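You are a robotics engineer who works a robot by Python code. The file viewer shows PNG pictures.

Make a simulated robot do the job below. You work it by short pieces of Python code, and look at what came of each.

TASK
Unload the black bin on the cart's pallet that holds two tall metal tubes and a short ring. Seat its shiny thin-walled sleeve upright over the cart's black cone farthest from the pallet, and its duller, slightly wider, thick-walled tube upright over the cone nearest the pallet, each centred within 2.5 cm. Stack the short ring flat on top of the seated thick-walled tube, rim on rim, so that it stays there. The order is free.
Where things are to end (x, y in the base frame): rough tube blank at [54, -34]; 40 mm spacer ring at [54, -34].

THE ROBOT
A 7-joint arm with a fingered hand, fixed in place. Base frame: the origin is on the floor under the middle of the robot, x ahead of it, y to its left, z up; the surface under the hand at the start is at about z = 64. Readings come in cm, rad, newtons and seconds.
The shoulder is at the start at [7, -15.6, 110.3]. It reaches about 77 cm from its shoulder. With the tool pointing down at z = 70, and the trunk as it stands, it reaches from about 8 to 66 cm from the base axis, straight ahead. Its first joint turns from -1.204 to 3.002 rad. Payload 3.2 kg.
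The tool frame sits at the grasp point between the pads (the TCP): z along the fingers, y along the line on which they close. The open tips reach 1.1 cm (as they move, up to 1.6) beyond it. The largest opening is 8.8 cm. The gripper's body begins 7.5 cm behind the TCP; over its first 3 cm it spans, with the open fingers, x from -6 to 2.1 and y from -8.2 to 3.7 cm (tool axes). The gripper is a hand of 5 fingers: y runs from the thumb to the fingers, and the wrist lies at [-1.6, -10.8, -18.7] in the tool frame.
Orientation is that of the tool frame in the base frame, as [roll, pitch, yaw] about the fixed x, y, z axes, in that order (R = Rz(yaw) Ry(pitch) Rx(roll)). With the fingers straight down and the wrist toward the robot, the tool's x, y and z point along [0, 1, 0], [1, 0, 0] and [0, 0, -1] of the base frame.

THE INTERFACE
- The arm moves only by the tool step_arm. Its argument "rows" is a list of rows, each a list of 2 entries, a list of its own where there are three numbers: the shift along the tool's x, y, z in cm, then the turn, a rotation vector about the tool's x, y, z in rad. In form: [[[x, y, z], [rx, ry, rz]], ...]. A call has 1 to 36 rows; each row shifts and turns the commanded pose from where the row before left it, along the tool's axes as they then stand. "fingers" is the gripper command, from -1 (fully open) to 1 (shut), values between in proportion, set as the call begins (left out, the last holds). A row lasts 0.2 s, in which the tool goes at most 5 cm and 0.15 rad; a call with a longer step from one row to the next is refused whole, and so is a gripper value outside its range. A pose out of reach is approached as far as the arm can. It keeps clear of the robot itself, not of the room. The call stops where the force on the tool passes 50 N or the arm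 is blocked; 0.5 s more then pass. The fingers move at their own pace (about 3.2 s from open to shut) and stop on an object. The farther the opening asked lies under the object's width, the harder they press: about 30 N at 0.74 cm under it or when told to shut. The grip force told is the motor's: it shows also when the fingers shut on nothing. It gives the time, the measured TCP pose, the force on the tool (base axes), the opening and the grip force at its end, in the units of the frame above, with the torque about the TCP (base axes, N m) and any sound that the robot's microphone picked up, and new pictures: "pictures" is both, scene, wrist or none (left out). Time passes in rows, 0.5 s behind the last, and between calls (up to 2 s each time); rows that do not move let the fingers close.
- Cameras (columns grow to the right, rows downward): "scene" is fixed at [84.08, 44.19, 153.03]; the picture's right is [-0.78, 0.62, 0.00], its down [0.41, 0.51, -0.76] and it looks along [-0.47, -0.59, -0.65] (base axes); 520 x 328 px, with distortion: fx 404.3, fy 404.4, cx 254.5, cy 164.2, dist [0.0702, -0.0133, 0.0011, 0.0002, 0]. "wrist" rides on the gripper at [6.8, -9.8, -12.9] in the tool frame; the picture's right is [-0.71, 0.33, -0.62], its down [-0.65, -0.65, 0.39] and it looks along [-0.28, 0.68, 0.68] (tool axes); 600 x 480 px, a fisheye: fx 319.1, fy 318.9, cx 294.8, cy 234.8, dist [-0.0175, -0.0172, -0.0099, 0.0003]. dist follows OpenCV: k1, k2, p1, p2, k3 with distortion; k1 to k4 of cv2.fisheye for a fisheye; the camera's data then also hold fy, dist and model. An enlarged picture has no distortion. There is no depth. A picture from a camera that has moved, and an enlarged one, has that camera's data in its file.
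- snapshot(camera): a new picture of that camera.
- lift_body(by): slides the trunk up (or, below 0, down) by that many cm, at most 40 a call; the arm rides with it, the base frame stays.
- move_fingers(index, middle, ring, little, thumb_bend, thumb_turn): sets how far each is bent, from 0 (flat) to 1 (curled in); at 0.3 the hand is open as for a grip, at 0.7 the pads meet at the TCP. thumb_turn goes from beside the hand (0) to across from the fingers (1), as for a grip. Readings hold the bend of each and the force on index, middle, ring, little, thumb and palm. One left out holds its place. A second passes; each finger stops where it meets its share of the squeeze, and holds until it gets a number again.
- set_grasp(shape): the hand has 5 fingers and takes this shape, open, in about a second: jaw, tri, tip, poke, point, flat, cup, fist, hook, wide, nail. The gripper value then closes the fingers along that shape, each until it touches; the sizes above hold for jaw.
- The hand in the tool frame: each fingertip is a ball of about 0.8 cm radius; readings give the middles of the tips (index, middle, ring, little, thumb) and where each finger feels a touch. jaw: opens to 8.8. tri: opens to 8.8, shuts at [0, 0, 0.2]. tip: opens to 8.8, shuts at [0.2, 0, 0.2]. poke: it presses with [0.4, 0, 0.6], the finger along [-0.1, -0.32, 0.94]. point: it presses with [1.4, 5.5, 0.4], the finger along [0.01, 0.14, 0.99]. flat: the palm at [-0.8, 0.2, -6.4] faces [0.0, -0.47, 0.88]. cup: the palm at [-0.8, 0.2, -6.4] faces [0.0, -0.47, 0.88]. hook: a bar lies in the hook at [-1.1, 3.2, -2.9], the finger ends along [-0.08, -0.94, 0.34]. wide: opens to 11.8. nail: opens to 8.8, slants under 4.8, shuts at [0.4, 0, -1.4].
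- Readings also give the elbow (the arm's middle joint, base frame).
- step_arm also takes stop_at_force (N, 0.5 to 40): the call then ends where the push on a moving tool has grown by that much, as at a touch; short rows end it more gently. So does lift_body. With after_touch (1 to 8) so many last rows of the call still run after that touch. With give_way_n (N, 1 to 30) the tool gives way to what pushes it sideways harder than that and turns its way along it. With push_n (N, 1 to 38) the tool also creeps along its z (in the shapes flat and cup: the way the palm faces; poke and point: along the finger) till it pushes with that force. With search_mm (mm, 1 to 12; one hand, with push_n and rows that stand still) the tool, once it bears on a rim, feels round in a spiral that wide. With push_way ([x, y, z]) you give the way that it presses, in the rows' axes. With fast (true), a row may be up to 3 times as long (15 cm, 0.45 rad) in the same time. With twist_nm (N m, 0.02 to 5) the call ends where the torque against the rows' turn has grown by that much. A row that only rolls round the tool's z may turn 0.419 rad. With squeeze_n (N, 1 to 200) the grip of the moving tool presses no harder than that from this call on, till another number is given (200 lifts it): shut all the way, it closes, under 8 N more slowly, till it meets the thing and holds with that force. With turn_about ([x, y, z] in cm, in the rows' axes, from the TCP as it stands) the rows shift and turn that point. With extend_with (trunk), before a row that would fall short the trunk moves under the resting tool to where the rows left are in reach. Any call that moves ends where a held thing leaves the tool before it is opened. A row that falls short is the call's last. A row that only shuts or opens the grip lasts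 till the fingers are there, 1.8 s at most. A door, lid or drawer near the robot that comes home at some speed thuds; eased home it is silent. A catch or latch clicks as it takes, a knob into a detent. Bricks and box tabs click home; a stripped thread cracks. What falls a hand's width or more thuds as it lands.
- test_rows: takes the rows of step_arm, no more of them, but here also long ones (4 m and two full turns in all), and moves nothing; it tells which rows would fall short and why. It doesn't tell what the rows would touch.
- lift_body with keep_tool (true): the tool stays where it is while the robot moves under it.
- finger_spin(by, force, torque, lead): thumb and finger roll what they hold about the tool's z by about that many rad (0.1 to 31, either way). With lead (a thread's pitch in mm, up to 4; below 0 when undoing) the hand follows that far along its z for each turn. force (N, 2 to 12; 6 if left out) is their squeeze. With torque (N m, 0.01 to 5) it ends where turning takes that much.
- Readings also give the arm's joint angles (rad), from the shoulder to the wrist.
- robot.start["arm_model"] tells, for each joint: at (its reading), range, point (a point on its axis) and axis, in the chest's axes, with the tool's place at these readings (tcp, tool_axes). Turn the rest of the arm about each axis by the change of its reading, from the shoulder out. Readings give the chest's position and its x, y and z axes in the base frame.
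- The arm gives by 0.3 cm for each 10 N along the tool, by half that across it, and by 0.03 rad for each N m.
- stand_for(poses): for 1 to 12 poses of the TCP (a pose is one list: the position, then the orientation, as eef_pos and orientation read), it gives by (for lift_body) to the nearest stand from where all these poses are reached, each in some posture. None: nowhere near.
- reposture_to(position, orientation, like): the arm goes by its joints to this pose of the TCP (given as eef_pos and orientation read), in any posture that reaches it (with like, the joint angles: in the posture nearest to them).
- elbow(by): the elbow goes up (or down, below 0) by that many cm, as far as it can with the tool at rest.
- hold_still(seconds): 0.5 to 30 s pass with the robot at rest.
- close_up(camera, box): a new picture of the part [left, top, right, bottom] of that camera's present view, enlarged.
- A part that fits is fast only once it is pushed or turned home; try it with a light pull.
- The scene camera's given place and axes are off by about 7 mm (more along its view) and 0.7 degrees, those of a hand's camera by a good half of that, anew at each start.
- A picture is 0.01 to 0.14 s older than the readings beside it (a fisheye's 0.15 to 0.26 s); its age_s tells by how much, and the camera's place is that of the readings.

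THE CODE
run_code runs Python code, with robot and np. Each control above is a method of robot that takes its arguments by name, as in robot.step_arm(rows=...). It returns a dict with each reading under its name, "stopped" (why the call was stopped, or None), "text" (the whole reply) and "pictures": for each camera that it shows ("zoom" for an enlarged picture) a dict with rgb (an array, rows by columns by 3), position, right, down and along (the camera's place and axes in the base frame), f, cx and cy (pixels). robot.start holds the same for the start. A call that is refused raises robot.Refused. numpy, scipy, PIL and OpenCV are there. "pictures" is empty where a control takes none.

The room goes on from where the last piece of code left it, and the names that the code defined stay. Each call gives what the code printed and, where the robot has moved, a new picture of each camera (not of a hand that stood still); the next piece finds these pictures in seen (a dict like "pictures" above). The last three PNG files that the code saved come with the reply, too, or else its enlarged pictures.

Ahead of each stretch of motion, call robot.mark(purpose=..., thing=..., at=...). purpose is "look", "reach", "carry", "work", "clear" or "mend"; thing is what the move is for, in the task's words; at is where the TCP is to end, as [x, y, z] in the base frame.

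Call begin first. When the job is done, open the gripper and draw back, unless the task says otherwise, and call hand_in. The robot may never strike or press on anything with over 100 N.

Request:
begin()

```text
The code runs in /workdir/runs/start0.
clock: 0.0
eef_pos: [38.86, -16.22, 107.13]
orientation: [-3.142, -0.001, 1.573]
wrist_force: [-0.2, 0.1, -0.1]
moment: [0.05, -0.02, -0.02]
gripper_width: 8.76
finger_force: 0.0
shape: jaw
bend: [0.3, 0.3, 0.3, 0.3, 0.3, 0.98]
finger forces: [0.0, 0.0, 0.0, 0.0, 0.0, 0.0]
fingertips: [[0.83, 5.04, -0.07], [-0.95, 5.27, 0.29], [-2.8, 5.11, -0.08], [-4.57, 4.66, -1.99], [0.07, -5.29, 0.16]]
joint angles: [2.943, 1.426, 0.822, 2.377, 1.618, 1.482, -2.231]
elbow: [10.16, -39.69, 115.53]
trunk travel left (down, up): [-72.9, 11.1]
chest position: [-0.18, -0.17, 110.21]
chest axes: [[1.0, 0.0004, -0.0001], [-0.0004, 1.0, 0.0015], [0.0001, -0.0015, 1.0]]
at 0 s; pictures: scene, wrist
```

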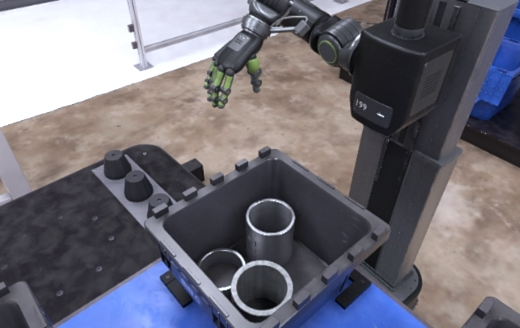

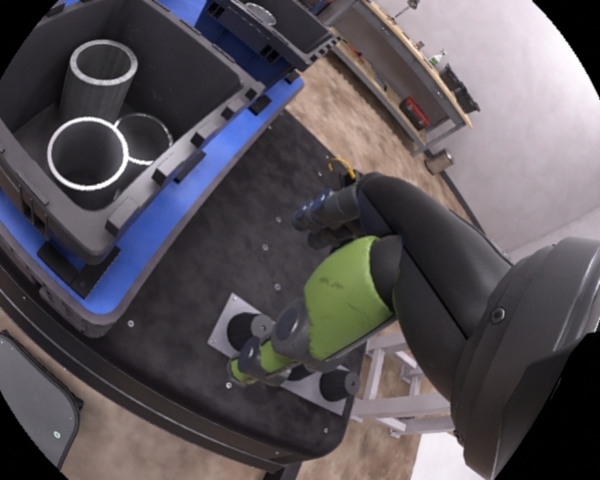

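```python
from PIL import Image
import cv2, json
print(robot.start.keys())
print(robot.start['arm_model'])
for k,v in robot.start['pictures'].items():
    print(k,{a:b for a,b in v.items() if a!='rgb'})
S0=robot.start['pictures']['scene']; W0=robot.start['pictures']['wrist']
def save(p,n,s=1):
    im=Image.fromarray(np.asarray(p['rgb'] if isinstance(p,dict) else p).astype(np.uint8))
    if s!=1: im=im.resize((int(im.width*s),int(im.height*s)),Image.BICUBIC)
    im.save(n)
Z1=robot.close_up(camera='scene',box=[180,185,320,325])['pictures']['zoom']
Z2=robot.close_up(camera='scene',box=[80,135,190,235])['pictures']['zoom']
print({a:b for a,b in Z1.items() if a!='rgb'},Z1['rgb'].shape)
print({a:b for a,b in Z2.items() if a!='rgb'},Z2['rgb'].shape)
save(S0,'s0.png',2.5);save(Z1,'z1.png');save(Z2,'z2.png')
```

```text
dict_keys(['stopped', 'text', 'clock', 'eef_pos', 'orientation', 'wrist_force', 'moment', 'gripper_width', 'finger_force', 'shape', 'bend', 'finger forces', 'fingertips', 'joint angles', 'elbow', 'trunk travel left (down, up)', 'chest position', 'chest axes', 'pictures', 'arm_model'])
{'at': [2.9435, 1.42593, 0.82188, 2.37714, 1.61827, 1.48213, -2.23123], 'range': [[-1.15192, 2.96706], [-0.40143, 2.56563], [-2.56563, 2.56563], [0.03491, 2.51327], [-2.86234, 2.86234], [-2.00713, 2.00713], [-3.00197, 3.00197]], 'point': [[6.99, -8.85, 0.04], [6.99, -15.41, 0.05], [7.2, -22.78, 1.11], [9.97, -39.69, 5.22], [16.9, -33.78, 9.53], [28.01, -17.57, 15.62], [31.32, -17.57, 11.23]], 'axis': [[0.0, -1.0, 0.0015], [0.9805, -0.0003, -0.1967], [0.0284, -0.9893, 0.1429], [-0.5856, 0.0994, 0.8045], [0.5402, 0.7878, 0.2958], [-0.6314, 0.6118, -0.4764], [0.602, -0.0005, -0.7985]], 'slides': [False, False, False, False, False, False, False], 'tcp': [38.79, -15.96, -3.06], 'tool_axes':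 [[-0.0013, 1.0, -0.0016], [1.0, 0.0013, 0.0002], [0.0002, -0.0016, -1.0]]}
scene {'position': array([ 84.08,  44.19, 153.03]), 'right': array([-0.7836,  0.6213,  0.    ]), 'down': array([ 0.406,  0.512, -0.757]), 'along': array([-0.4703, -0.5932, -0.6535]), 'f': 404.3, 'cx': 254.5, 'cy': 164.2, 'fy': 404.4, 'dist': array([ 0.0702, -0.0133,  0.0011,  0.0002,  0.    ]), 'model': 'radial', 'age_s': 0.115}
wrist {'position': array([ 28.97,  -9.53, 120.05]), 'right': array([ 0.334 , -0.7078,  0.6224]), 'down': array([-0.6523, -0.6502, -0.3894]), 'along': array([ 0.6804, -0.276 , -0.6789]), 'f': 319.1, 'cx': 294.8, 'cy': 234.8, 'fy': 318.9, 'dist': array([-0.0175, -0.0172, -0.0099,  0.0003]), 'model': 'fisheye', 'age_s': 0.209}
{'position': array([ 84.08,  44.19, 153.03]), 'right': array([-0.7836,  0.6213,  0.    ]), 'down': array([ 0.406,  0.512, -0.757]), 'along': array([-0.4703, -0.5932, -0.6535]), 'f': 958.1, 'cx': 270.6, 'cy': -49.2, 'age_s': 0.115} (327, 520, 3)
{'position': array([ 84.08,  44.19, 153.03]), 'right': array([-0.7836,  0.6213,  0.    ]), 'down': array([ 0.406,  0.512, -0.757]), 'along': array([-0.4703, -0.5932, -0.6535]), 'f': 1328.2, 'cx': 648.5, 'cy': 95.7, 'age_s': 0.115} (327, 520, 3)
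at 0 s; pictures: s0.png, z1.png, z2.png
```

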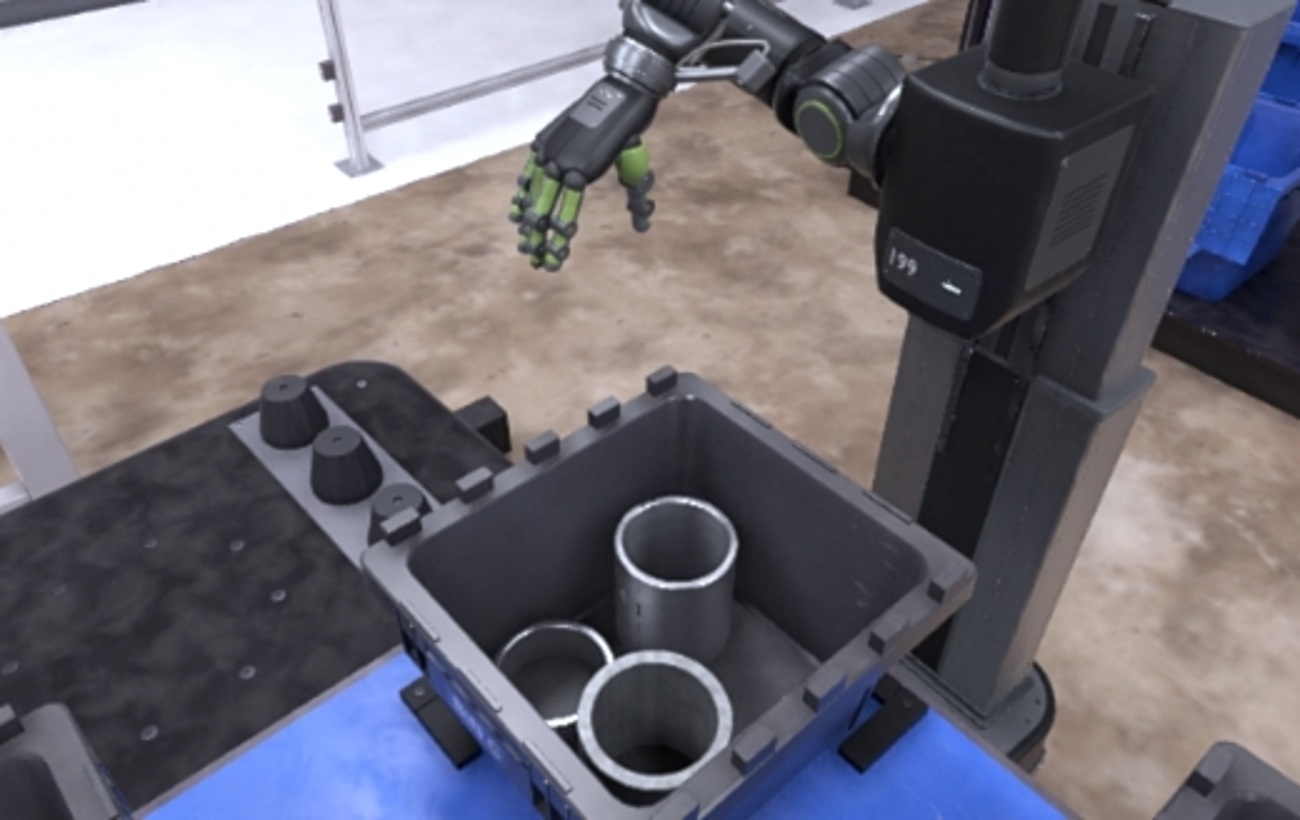

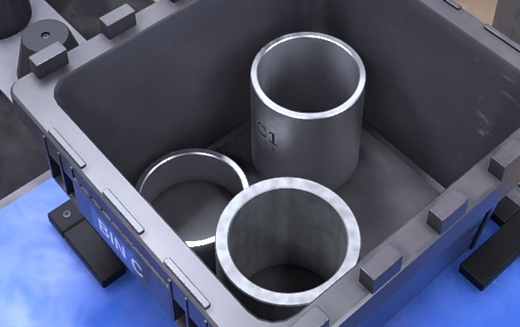

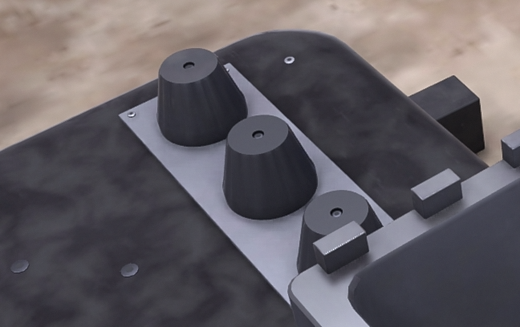

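```python
Z3=robot.close_up(camera='wrist',box=[30,20,200,220])['pictures']['zoom']
Z4=robot.close_up(camera='wrist',box=[195,280,375,425])['pictures']['zoom']
print({a:b for a,b in Z3.items() if a!='rgb'},Z3['rgb'].shape)
print({a:b for a,b in Z4.items() if a!='rgb'},Z4['rgb'].shape)
save(W0,'w0.png',2);save(Z3,'z3.png',2);save(Z4,'z4.png',2)
```

```text
{'position': array([ 28.97,  -9.53, 120.05]), 'right': array([ 0.334 , -0.7078,  0.6224]), 'down': array([-0.6523, -0.6502, -0.3894]), 'along': array([ 0.6804, -0.276 , -0.6789]), 'f': 286.2, 'cx': 613.5, 'cy': 613.5, 'age_s': 0.209} (600, 600, 3)
{'position': array([ 28.97,  -9.53, 120.05]), 'right': array([ 0.334 , -0.7078,  0.6224]), 'down': array([-0.6523, -0.6502, -0.3894]), 'along': array([ 0.6804, -0.276 , -0.6789]), 'f': 888.8, 'cx': 334.9, 'cy': -83.4, 'age_s': 0.209} (600, 600, 3)
at 0 s; pictures: w0.png, z3.png, z4.png
```

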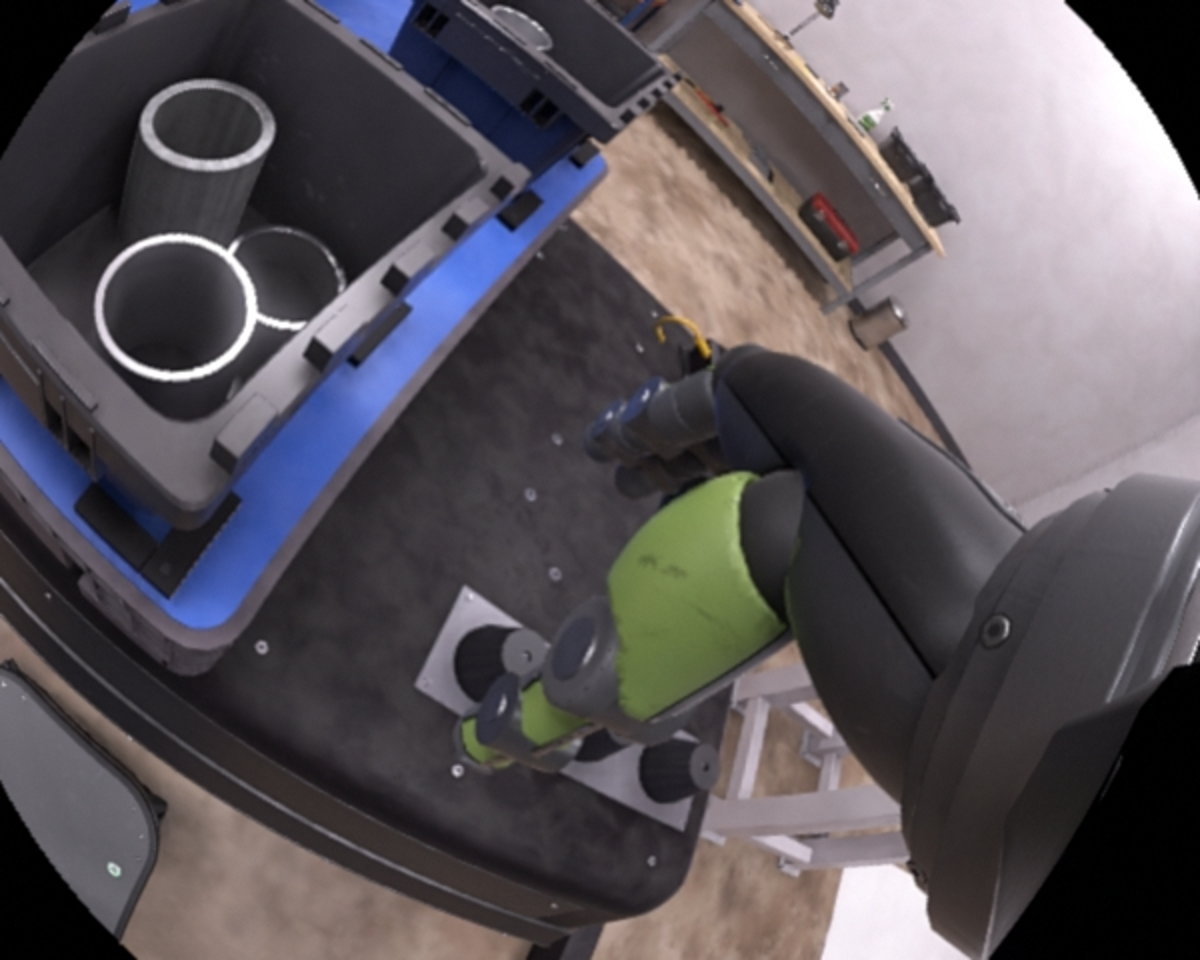

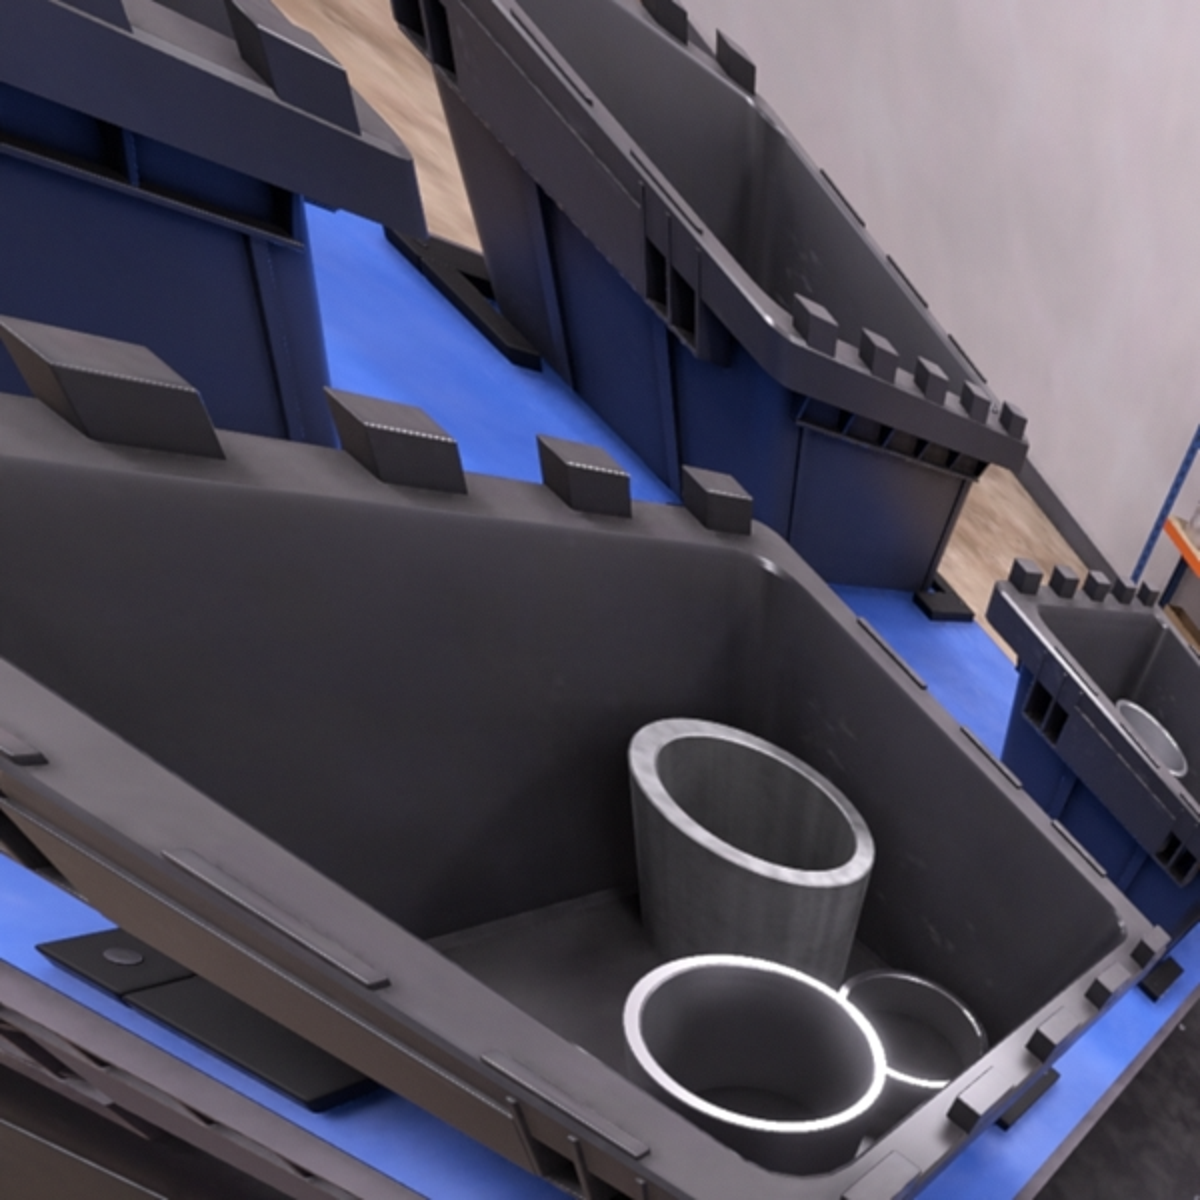

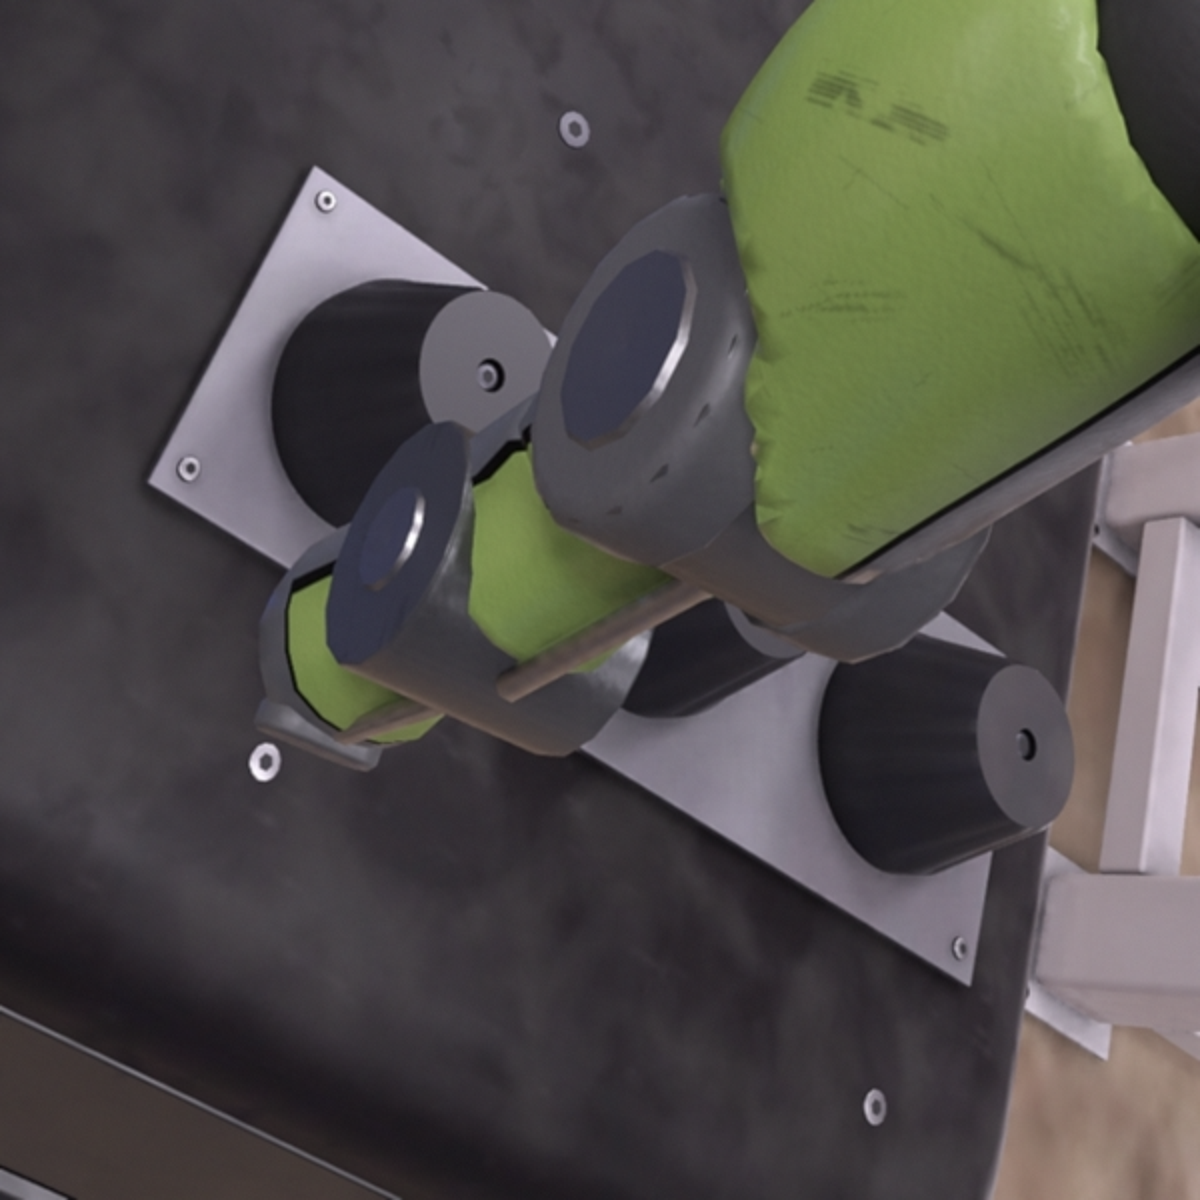

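```python
from scipy.optimize import least_squares
from scipy.spatial.transform import Rotation as Rot
from scipy import ndimage as ndi
def camR(p): return np.array([p['right'],p['down'],p['along']]).T
def ray(p,uv):
    uv=np.atleast_2d(np.array(uv,float))
    K=np.array([[p['f'],0,p['cx']],[0,p.get('fy',p['f']),p['cy']],[0,0,1]])
    m=p.get('model')
    if m=='fisheye': n=cv2.fisheye.undistortPoints(uv[:,None,:],K,np.array(p['dist']))[:,0]
    elif m: n=cv2.undistortPoints(uv[:,None,:],K,np.array(p['dist']))[:,0]
    else: n=(uv-[p['cx'],p['cy']])/p['f']
    d=np.c_[n,np.ones(len(n))]@camR(p).T
    return d/np.linalg.norm(d,axis=1)[:,None]
def proj(p,X):
    X=np.atleast_2d(np.array(X,float))
    c=(X-p['position'])@np.linalg.inv(camR(p)).T
    K=np.array([[p['f'],0,p['cx']],[0,p.get('fy',p['f']),p['cy']],[0,0,1]])
    m=p.get('model')
    if m=='fisheye':
        r=np.hypot(c[:,0],c[:,1]); th=np.arctan2(r,c[:,2]); k=p['dist']
        td=th*(1+k[0]*th**2+k[1]*th**4+k[2]*th**6+k[3]*th**8)
        return np.c_[K[0,0]*td*c[:,0]/r+K[0,2],K[1,1]*td*c[:,1]/r+K[1,2]]
    elif m: return cv2.projectPoints(c[:,None,:],np.zeros(3),np.zeros(3),K,np.array(p['dist']))[0][:,0]
    return c[:,:2]/c[:,2:]*p['f']+[p['cx'],p['cy']]
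def tri(*obs):
    A=np.zeros((3,3));b=np.zeros(3)
    for p,uv in obs:
        d=ray(p,uv)[0];M=np.eye(3)-np.outer(d,d);A+=M;b+=M@p['position']
    X=np.linalg.solve(A,b)
    e=[np.linalg.norm(np.cross(X-p['position'],ray(p,uv)[0])) for p,uv in obs]
    return X.round(2),np.round(e,2)
def onz(p,uv,z):
    d=ray(p,uv);t=(z-p['position'][2])/d[:,2]
    return p['position']+d*t[:,None]
np.set_printoptions(precision=3,suppress=True,linewidth=150)
h=lambda u,v:((u-.5)/2,(v-.5)/2)
print('near cone',tri((Z2,(336,212)),(Z4,h(490,374))))
print('far cone',tri((Z2,(188.5,65)),(Z4,h(1026,744))))
print('screw',tri((Z2,(289,60)),(Z4,h(875,1107))))
print('plate screw',tri((Z2,(226,69)),(Z4,h(960,947))))
print('sleeve',tri((Z1,(308,75)),(W0,h(176,307))))
print('thick',tri((Z1,(288,240)),(W0,h(207,125))))
print('ring',tri((Z1,(193,197)),(W0,h(286,278))))
```

```text
near cone (array([ 55.3 , -33.53,  71.02]), array([1.12, 1.12]))
far cone (array([ 57.  , -60.74,  70.23]), array([1.16, 1.16]))
screw (array([ 45.79, -64.27,  62.89]), array([1.25, 1.25]))
plate screw (array([ 52.02, -66.01,  63.69]), array([1.25, 1.25]))
sleeve (array([46.61,  3.42, 91.1 ]), array([0.83, 0.83]))
thick (array([58.13, 14.76, 91.08]), array([0.79, 0.79]))
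ring (array([59.07,  3.29, 84.11]), array([0.8, 0.8]))
at 0 s; pictures: none, as the robot has not moved
```

```python
def cu(cam,box): return robot.close_up(camera=cam,box=box)['pictures']['zoom']
ZH=cu('scene',[195,35,280,115])
ZS=cu('scene',[235,195,305,272])
ZT=cu('scene',[195,243,300,322])
save(ZH,'a.png',2.5);save(ZS,'b.png',2.5);save(ZT,'c.png',2.5)
def pose(r):
    return np.array(r['eef_pos'],float),Rot.from_euler('xyz',r['orientation']).as_matrix()
P,R=pose(robot.start)
tips=np.array(robot.start['fingertips'])@R.T+P
print(tips); print(proj(ZH,tips)*2.5+.75)
```

```text
[[ 43.898 -15.379 107.203]
 [ 44.132 -17.158 106.841]
 [ 43.976 -19.009 107.209]
 [ 43.529 -20.782 109.117]
 [ 33.57  -16.161 106.968]]
[[551.838 724.794]
 [492.638 706.613]
 [446.548 650.939]
 [410.291 528.585]
 [922.534 556.   ]]
at 0 s; pictures: a.png, b.png, c.png
```

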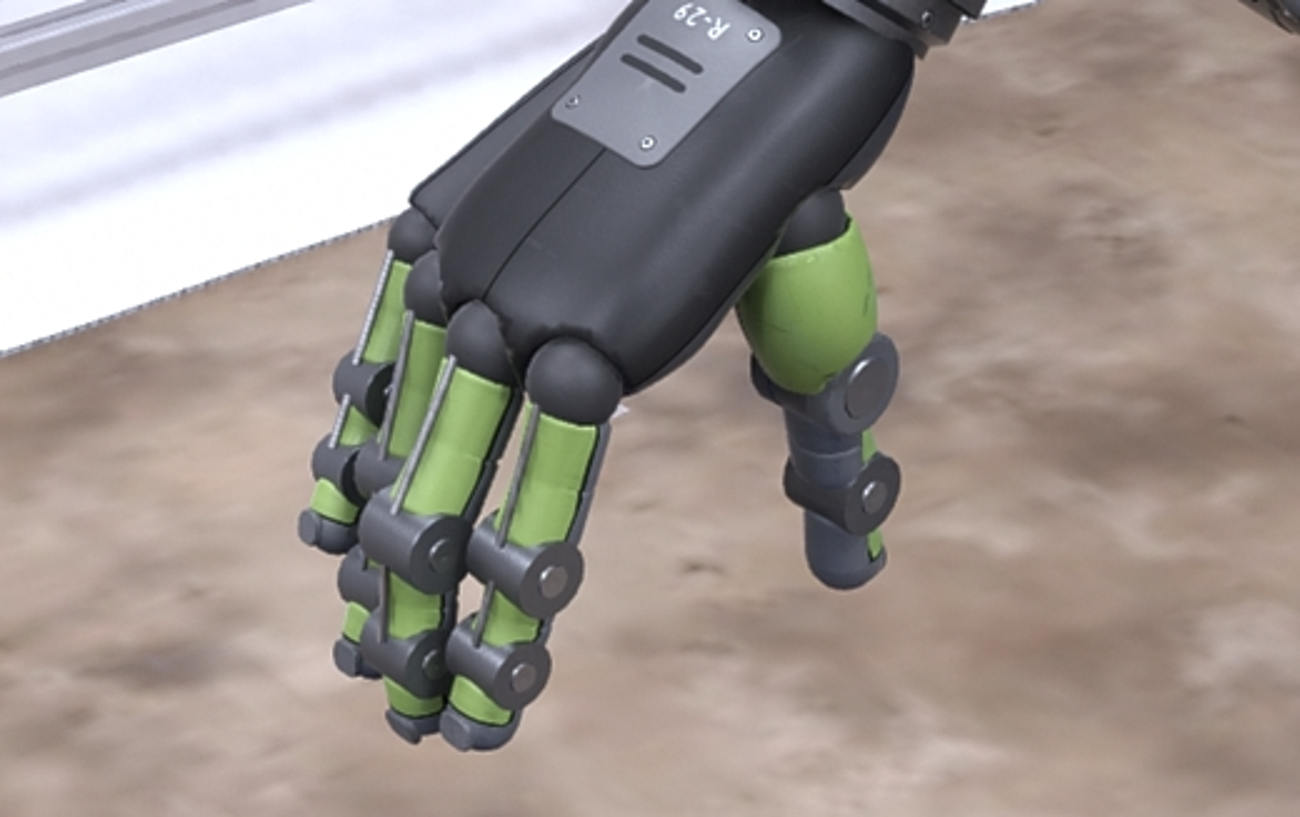

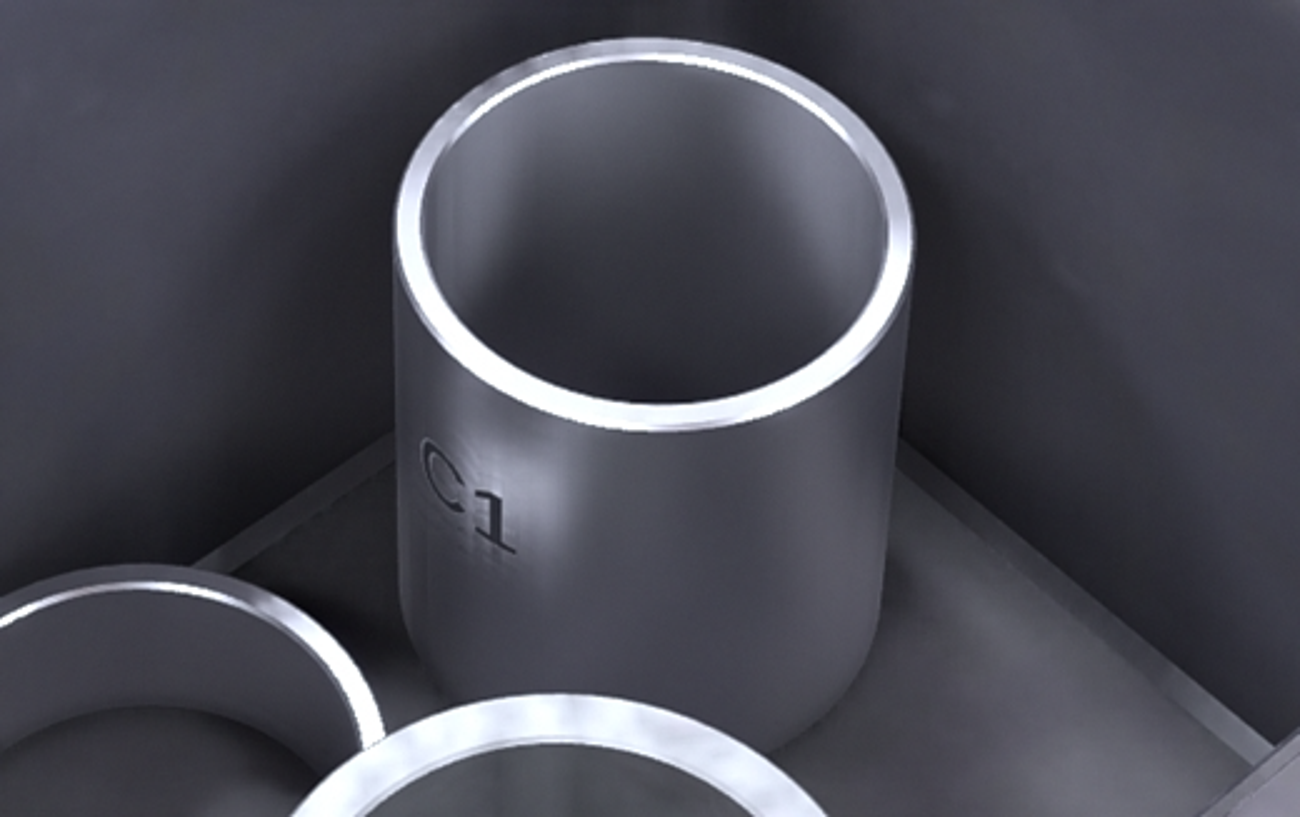

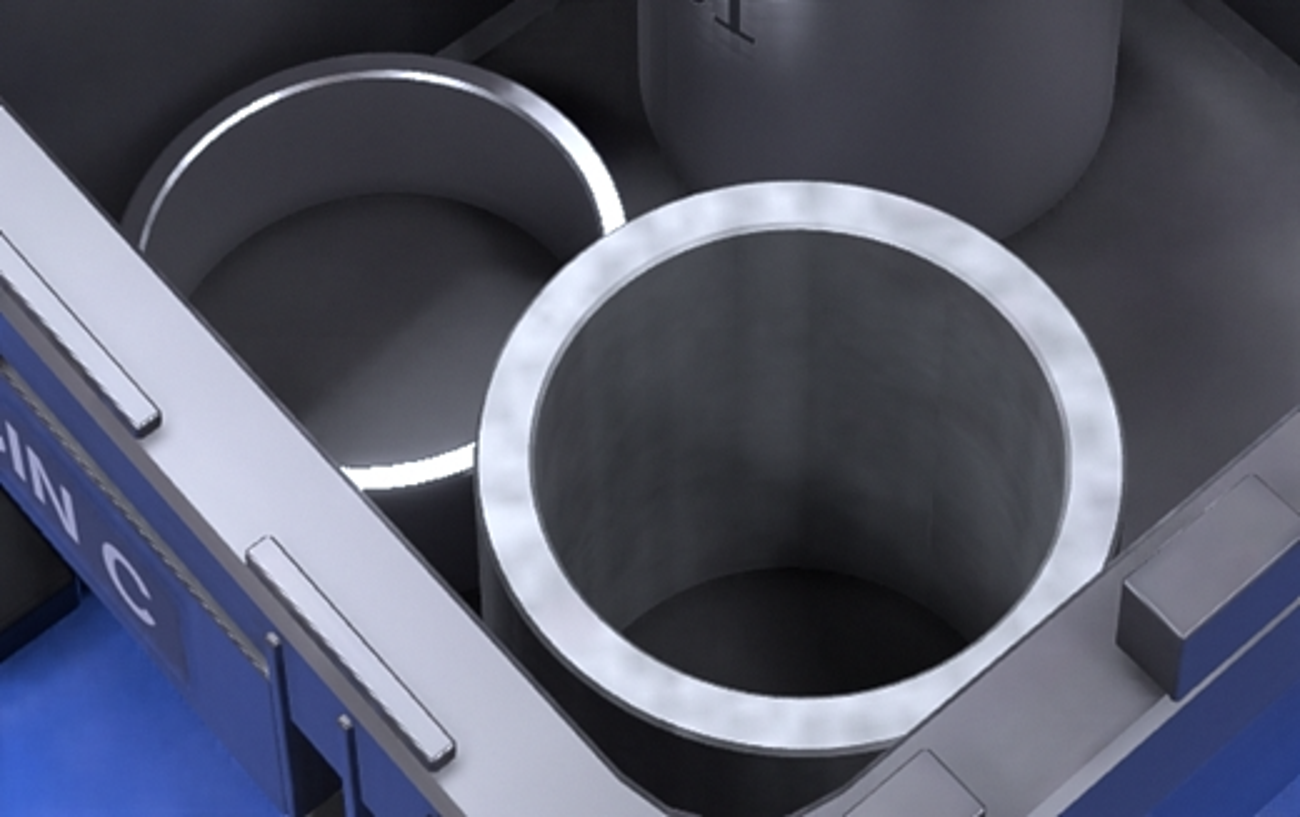

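```python
ZW1=cu('wrist',[60,105,165,185])
ZW2=cu('wrist',[75,45,130,85])
ZW3=cu('wrist',[250,180,350,300])
for z in (ZW1,ZW2,ZW3): print(z['f'],z['cx'],z['cy'])
save(ZW1,'a.png',2);save(ZW2,'b.png',2);save(ZW3,'c.png',2)
print(proj(ZW3,tips)*2+.5, proj(Z4,tips)*2+.5)
```

```text
1020.5 1045.2 674.4
1456.6 1522.6 1377.5
1557.9 273.4 273.4
[[ 718.914  405.608]
 [ 873.776  578.357]
 [1086.505  746.191]
 [1465.526  863.947]
 [ 116.669 1989.391]] [[ 768.208 -247.137]
 [ 856.558 -148.582]
 [ 977.922  -52.831]
 [1194.159   14.351]
 [ 424.62   656.43 ]]
at 0 s; pictures: a.png, b.png, c.png
```

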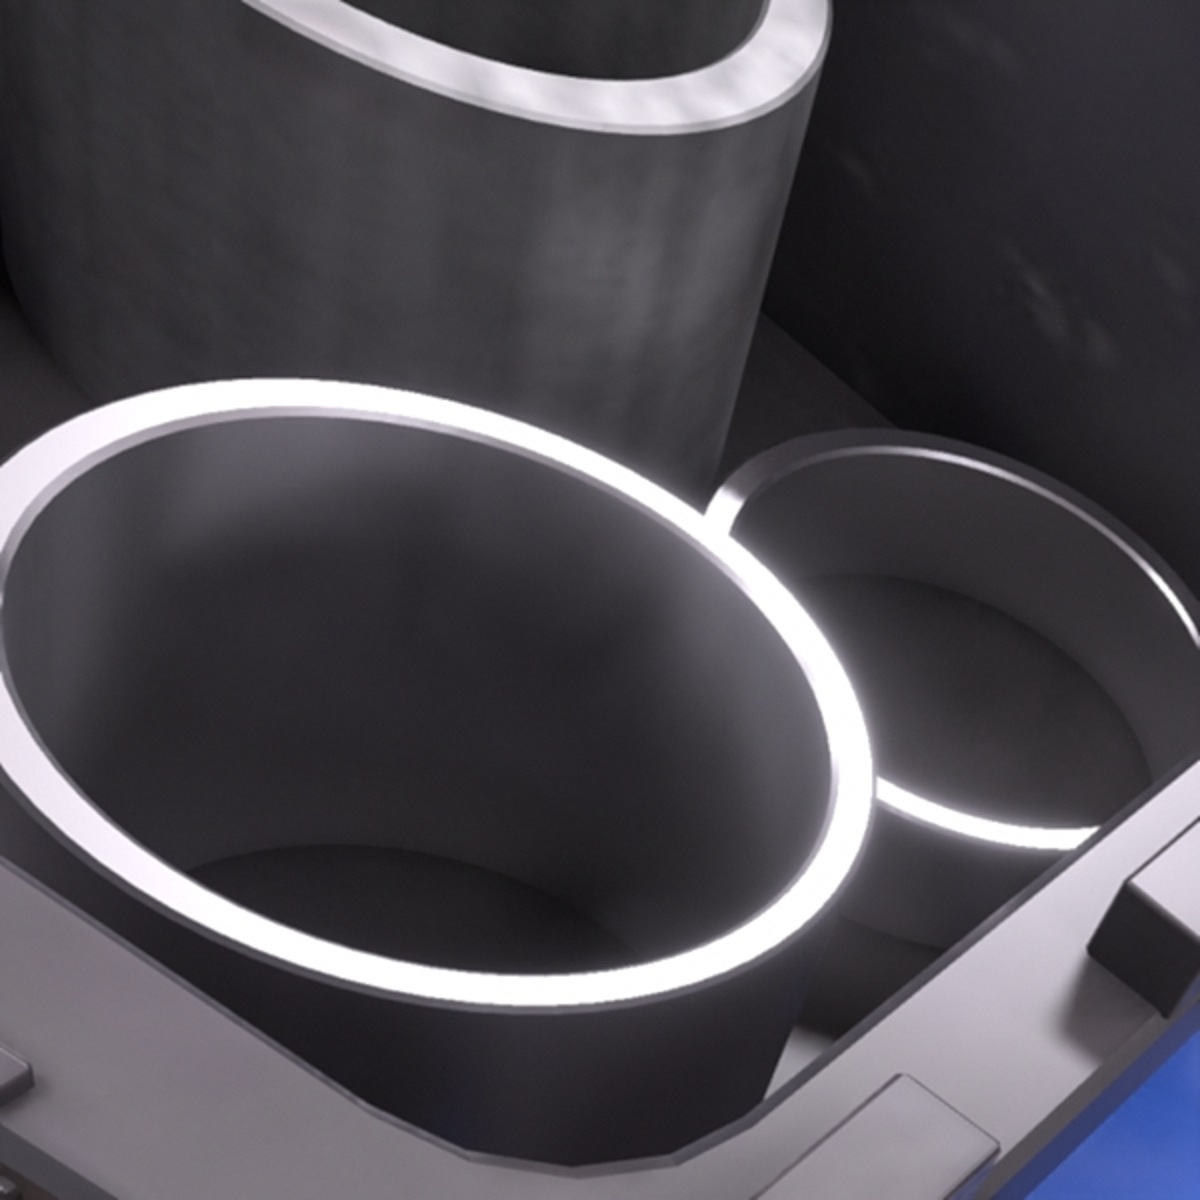

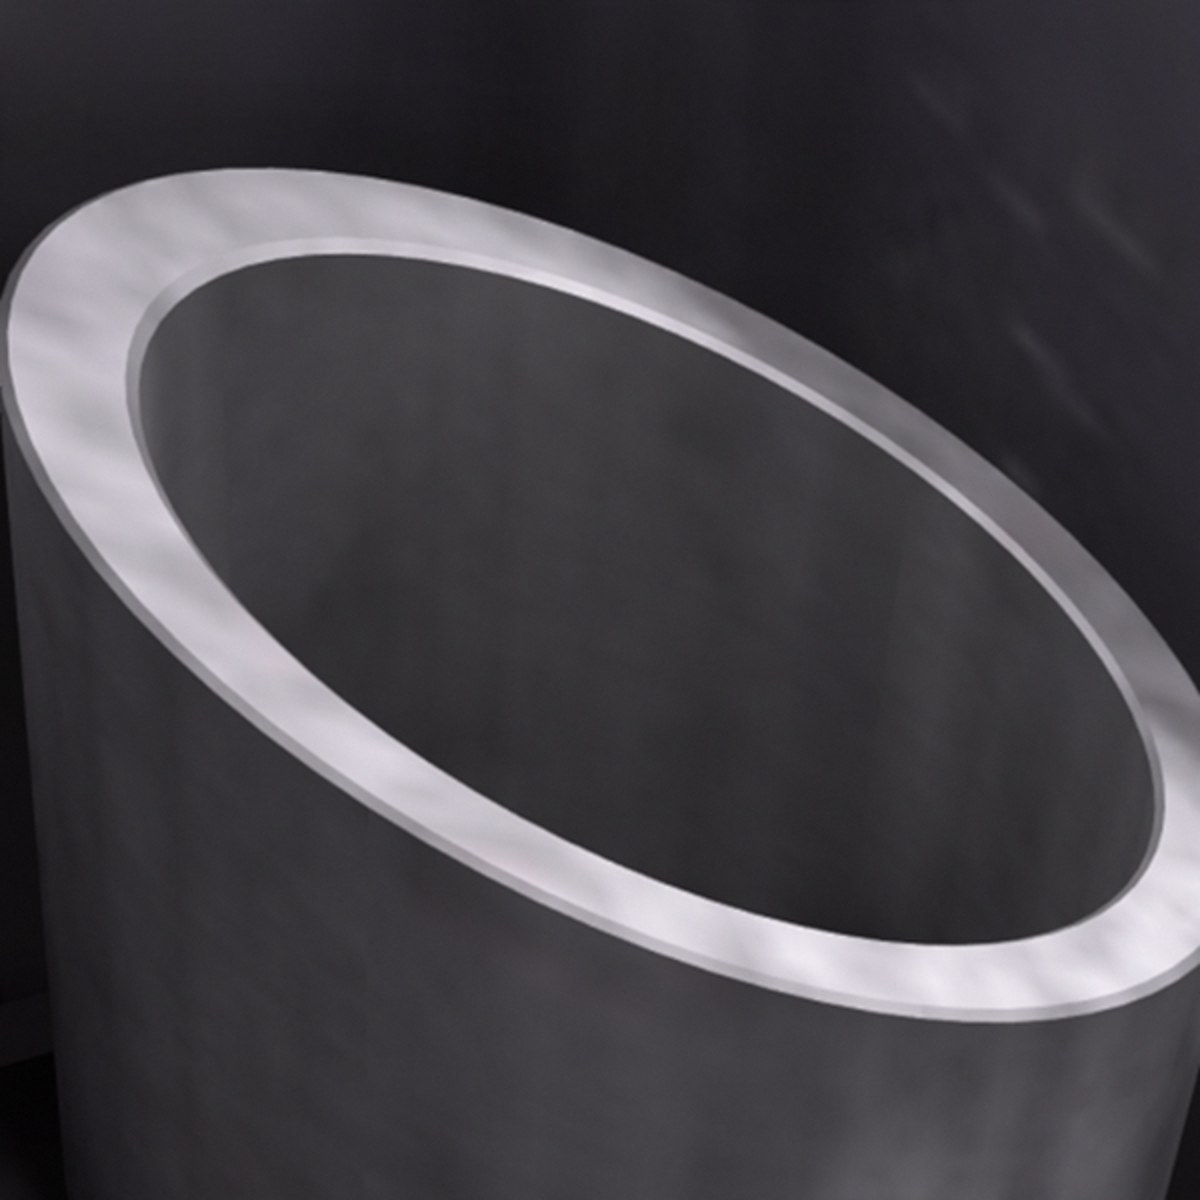

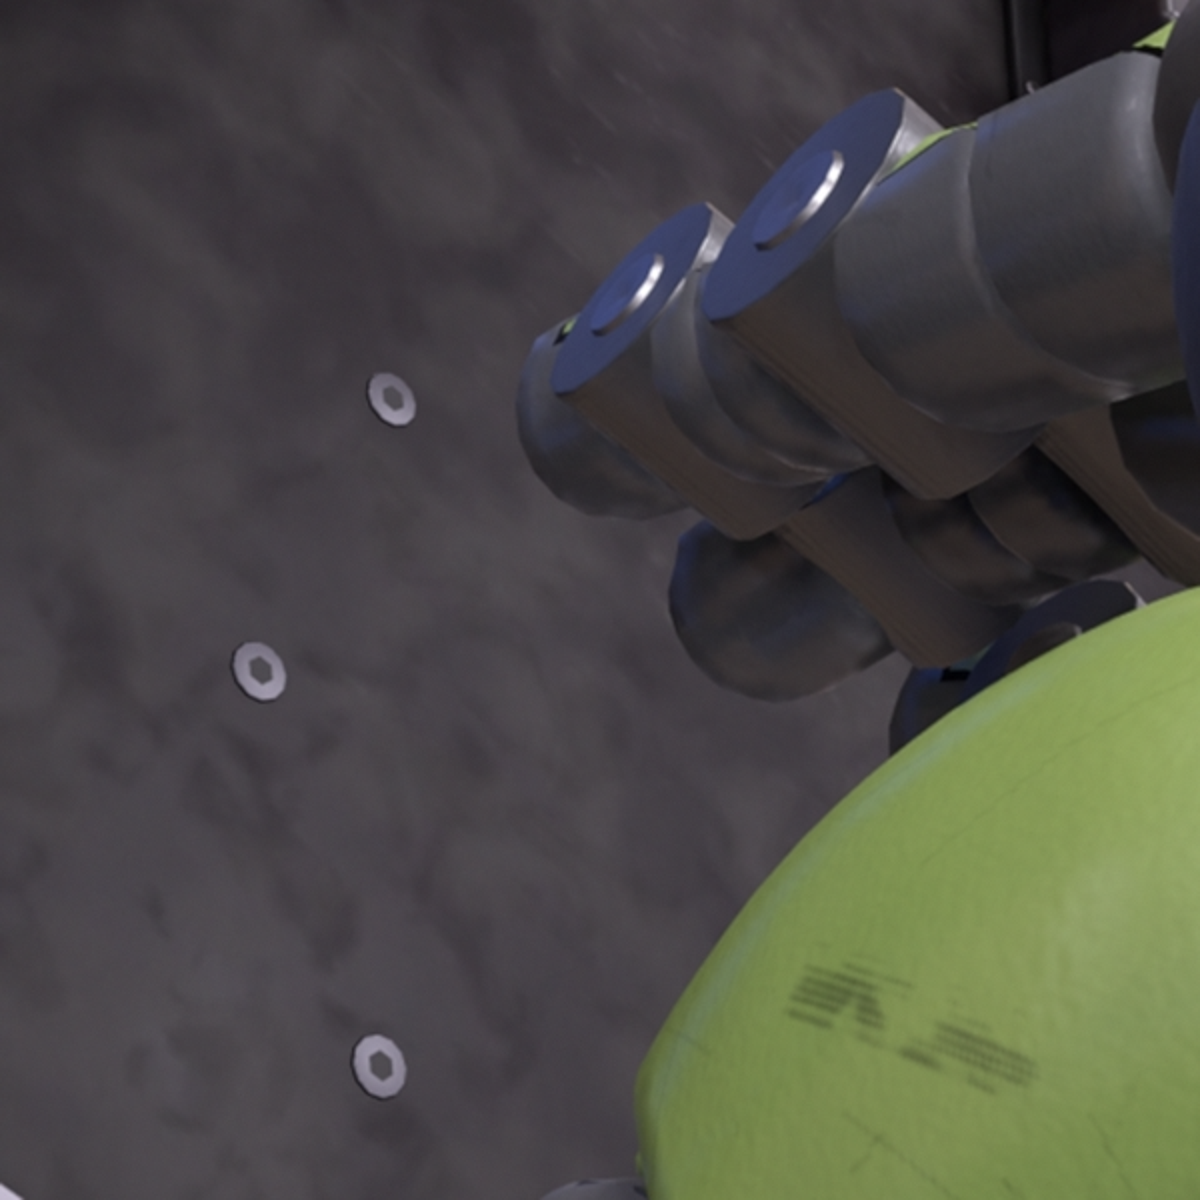

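```python
ZD=cu('scene',[0,200,150,310])
ZB1=cu('scene',[140,140,300,240])
ZB2=cu('scene',[260,200,400,328])
save(ZD,'a.png',2.5);save(ZB1,'b.png',2.5);save(ZB2,'c.png',2.5)
```

```text
at 0 s; pictures: a.png, b.png, c.png
```

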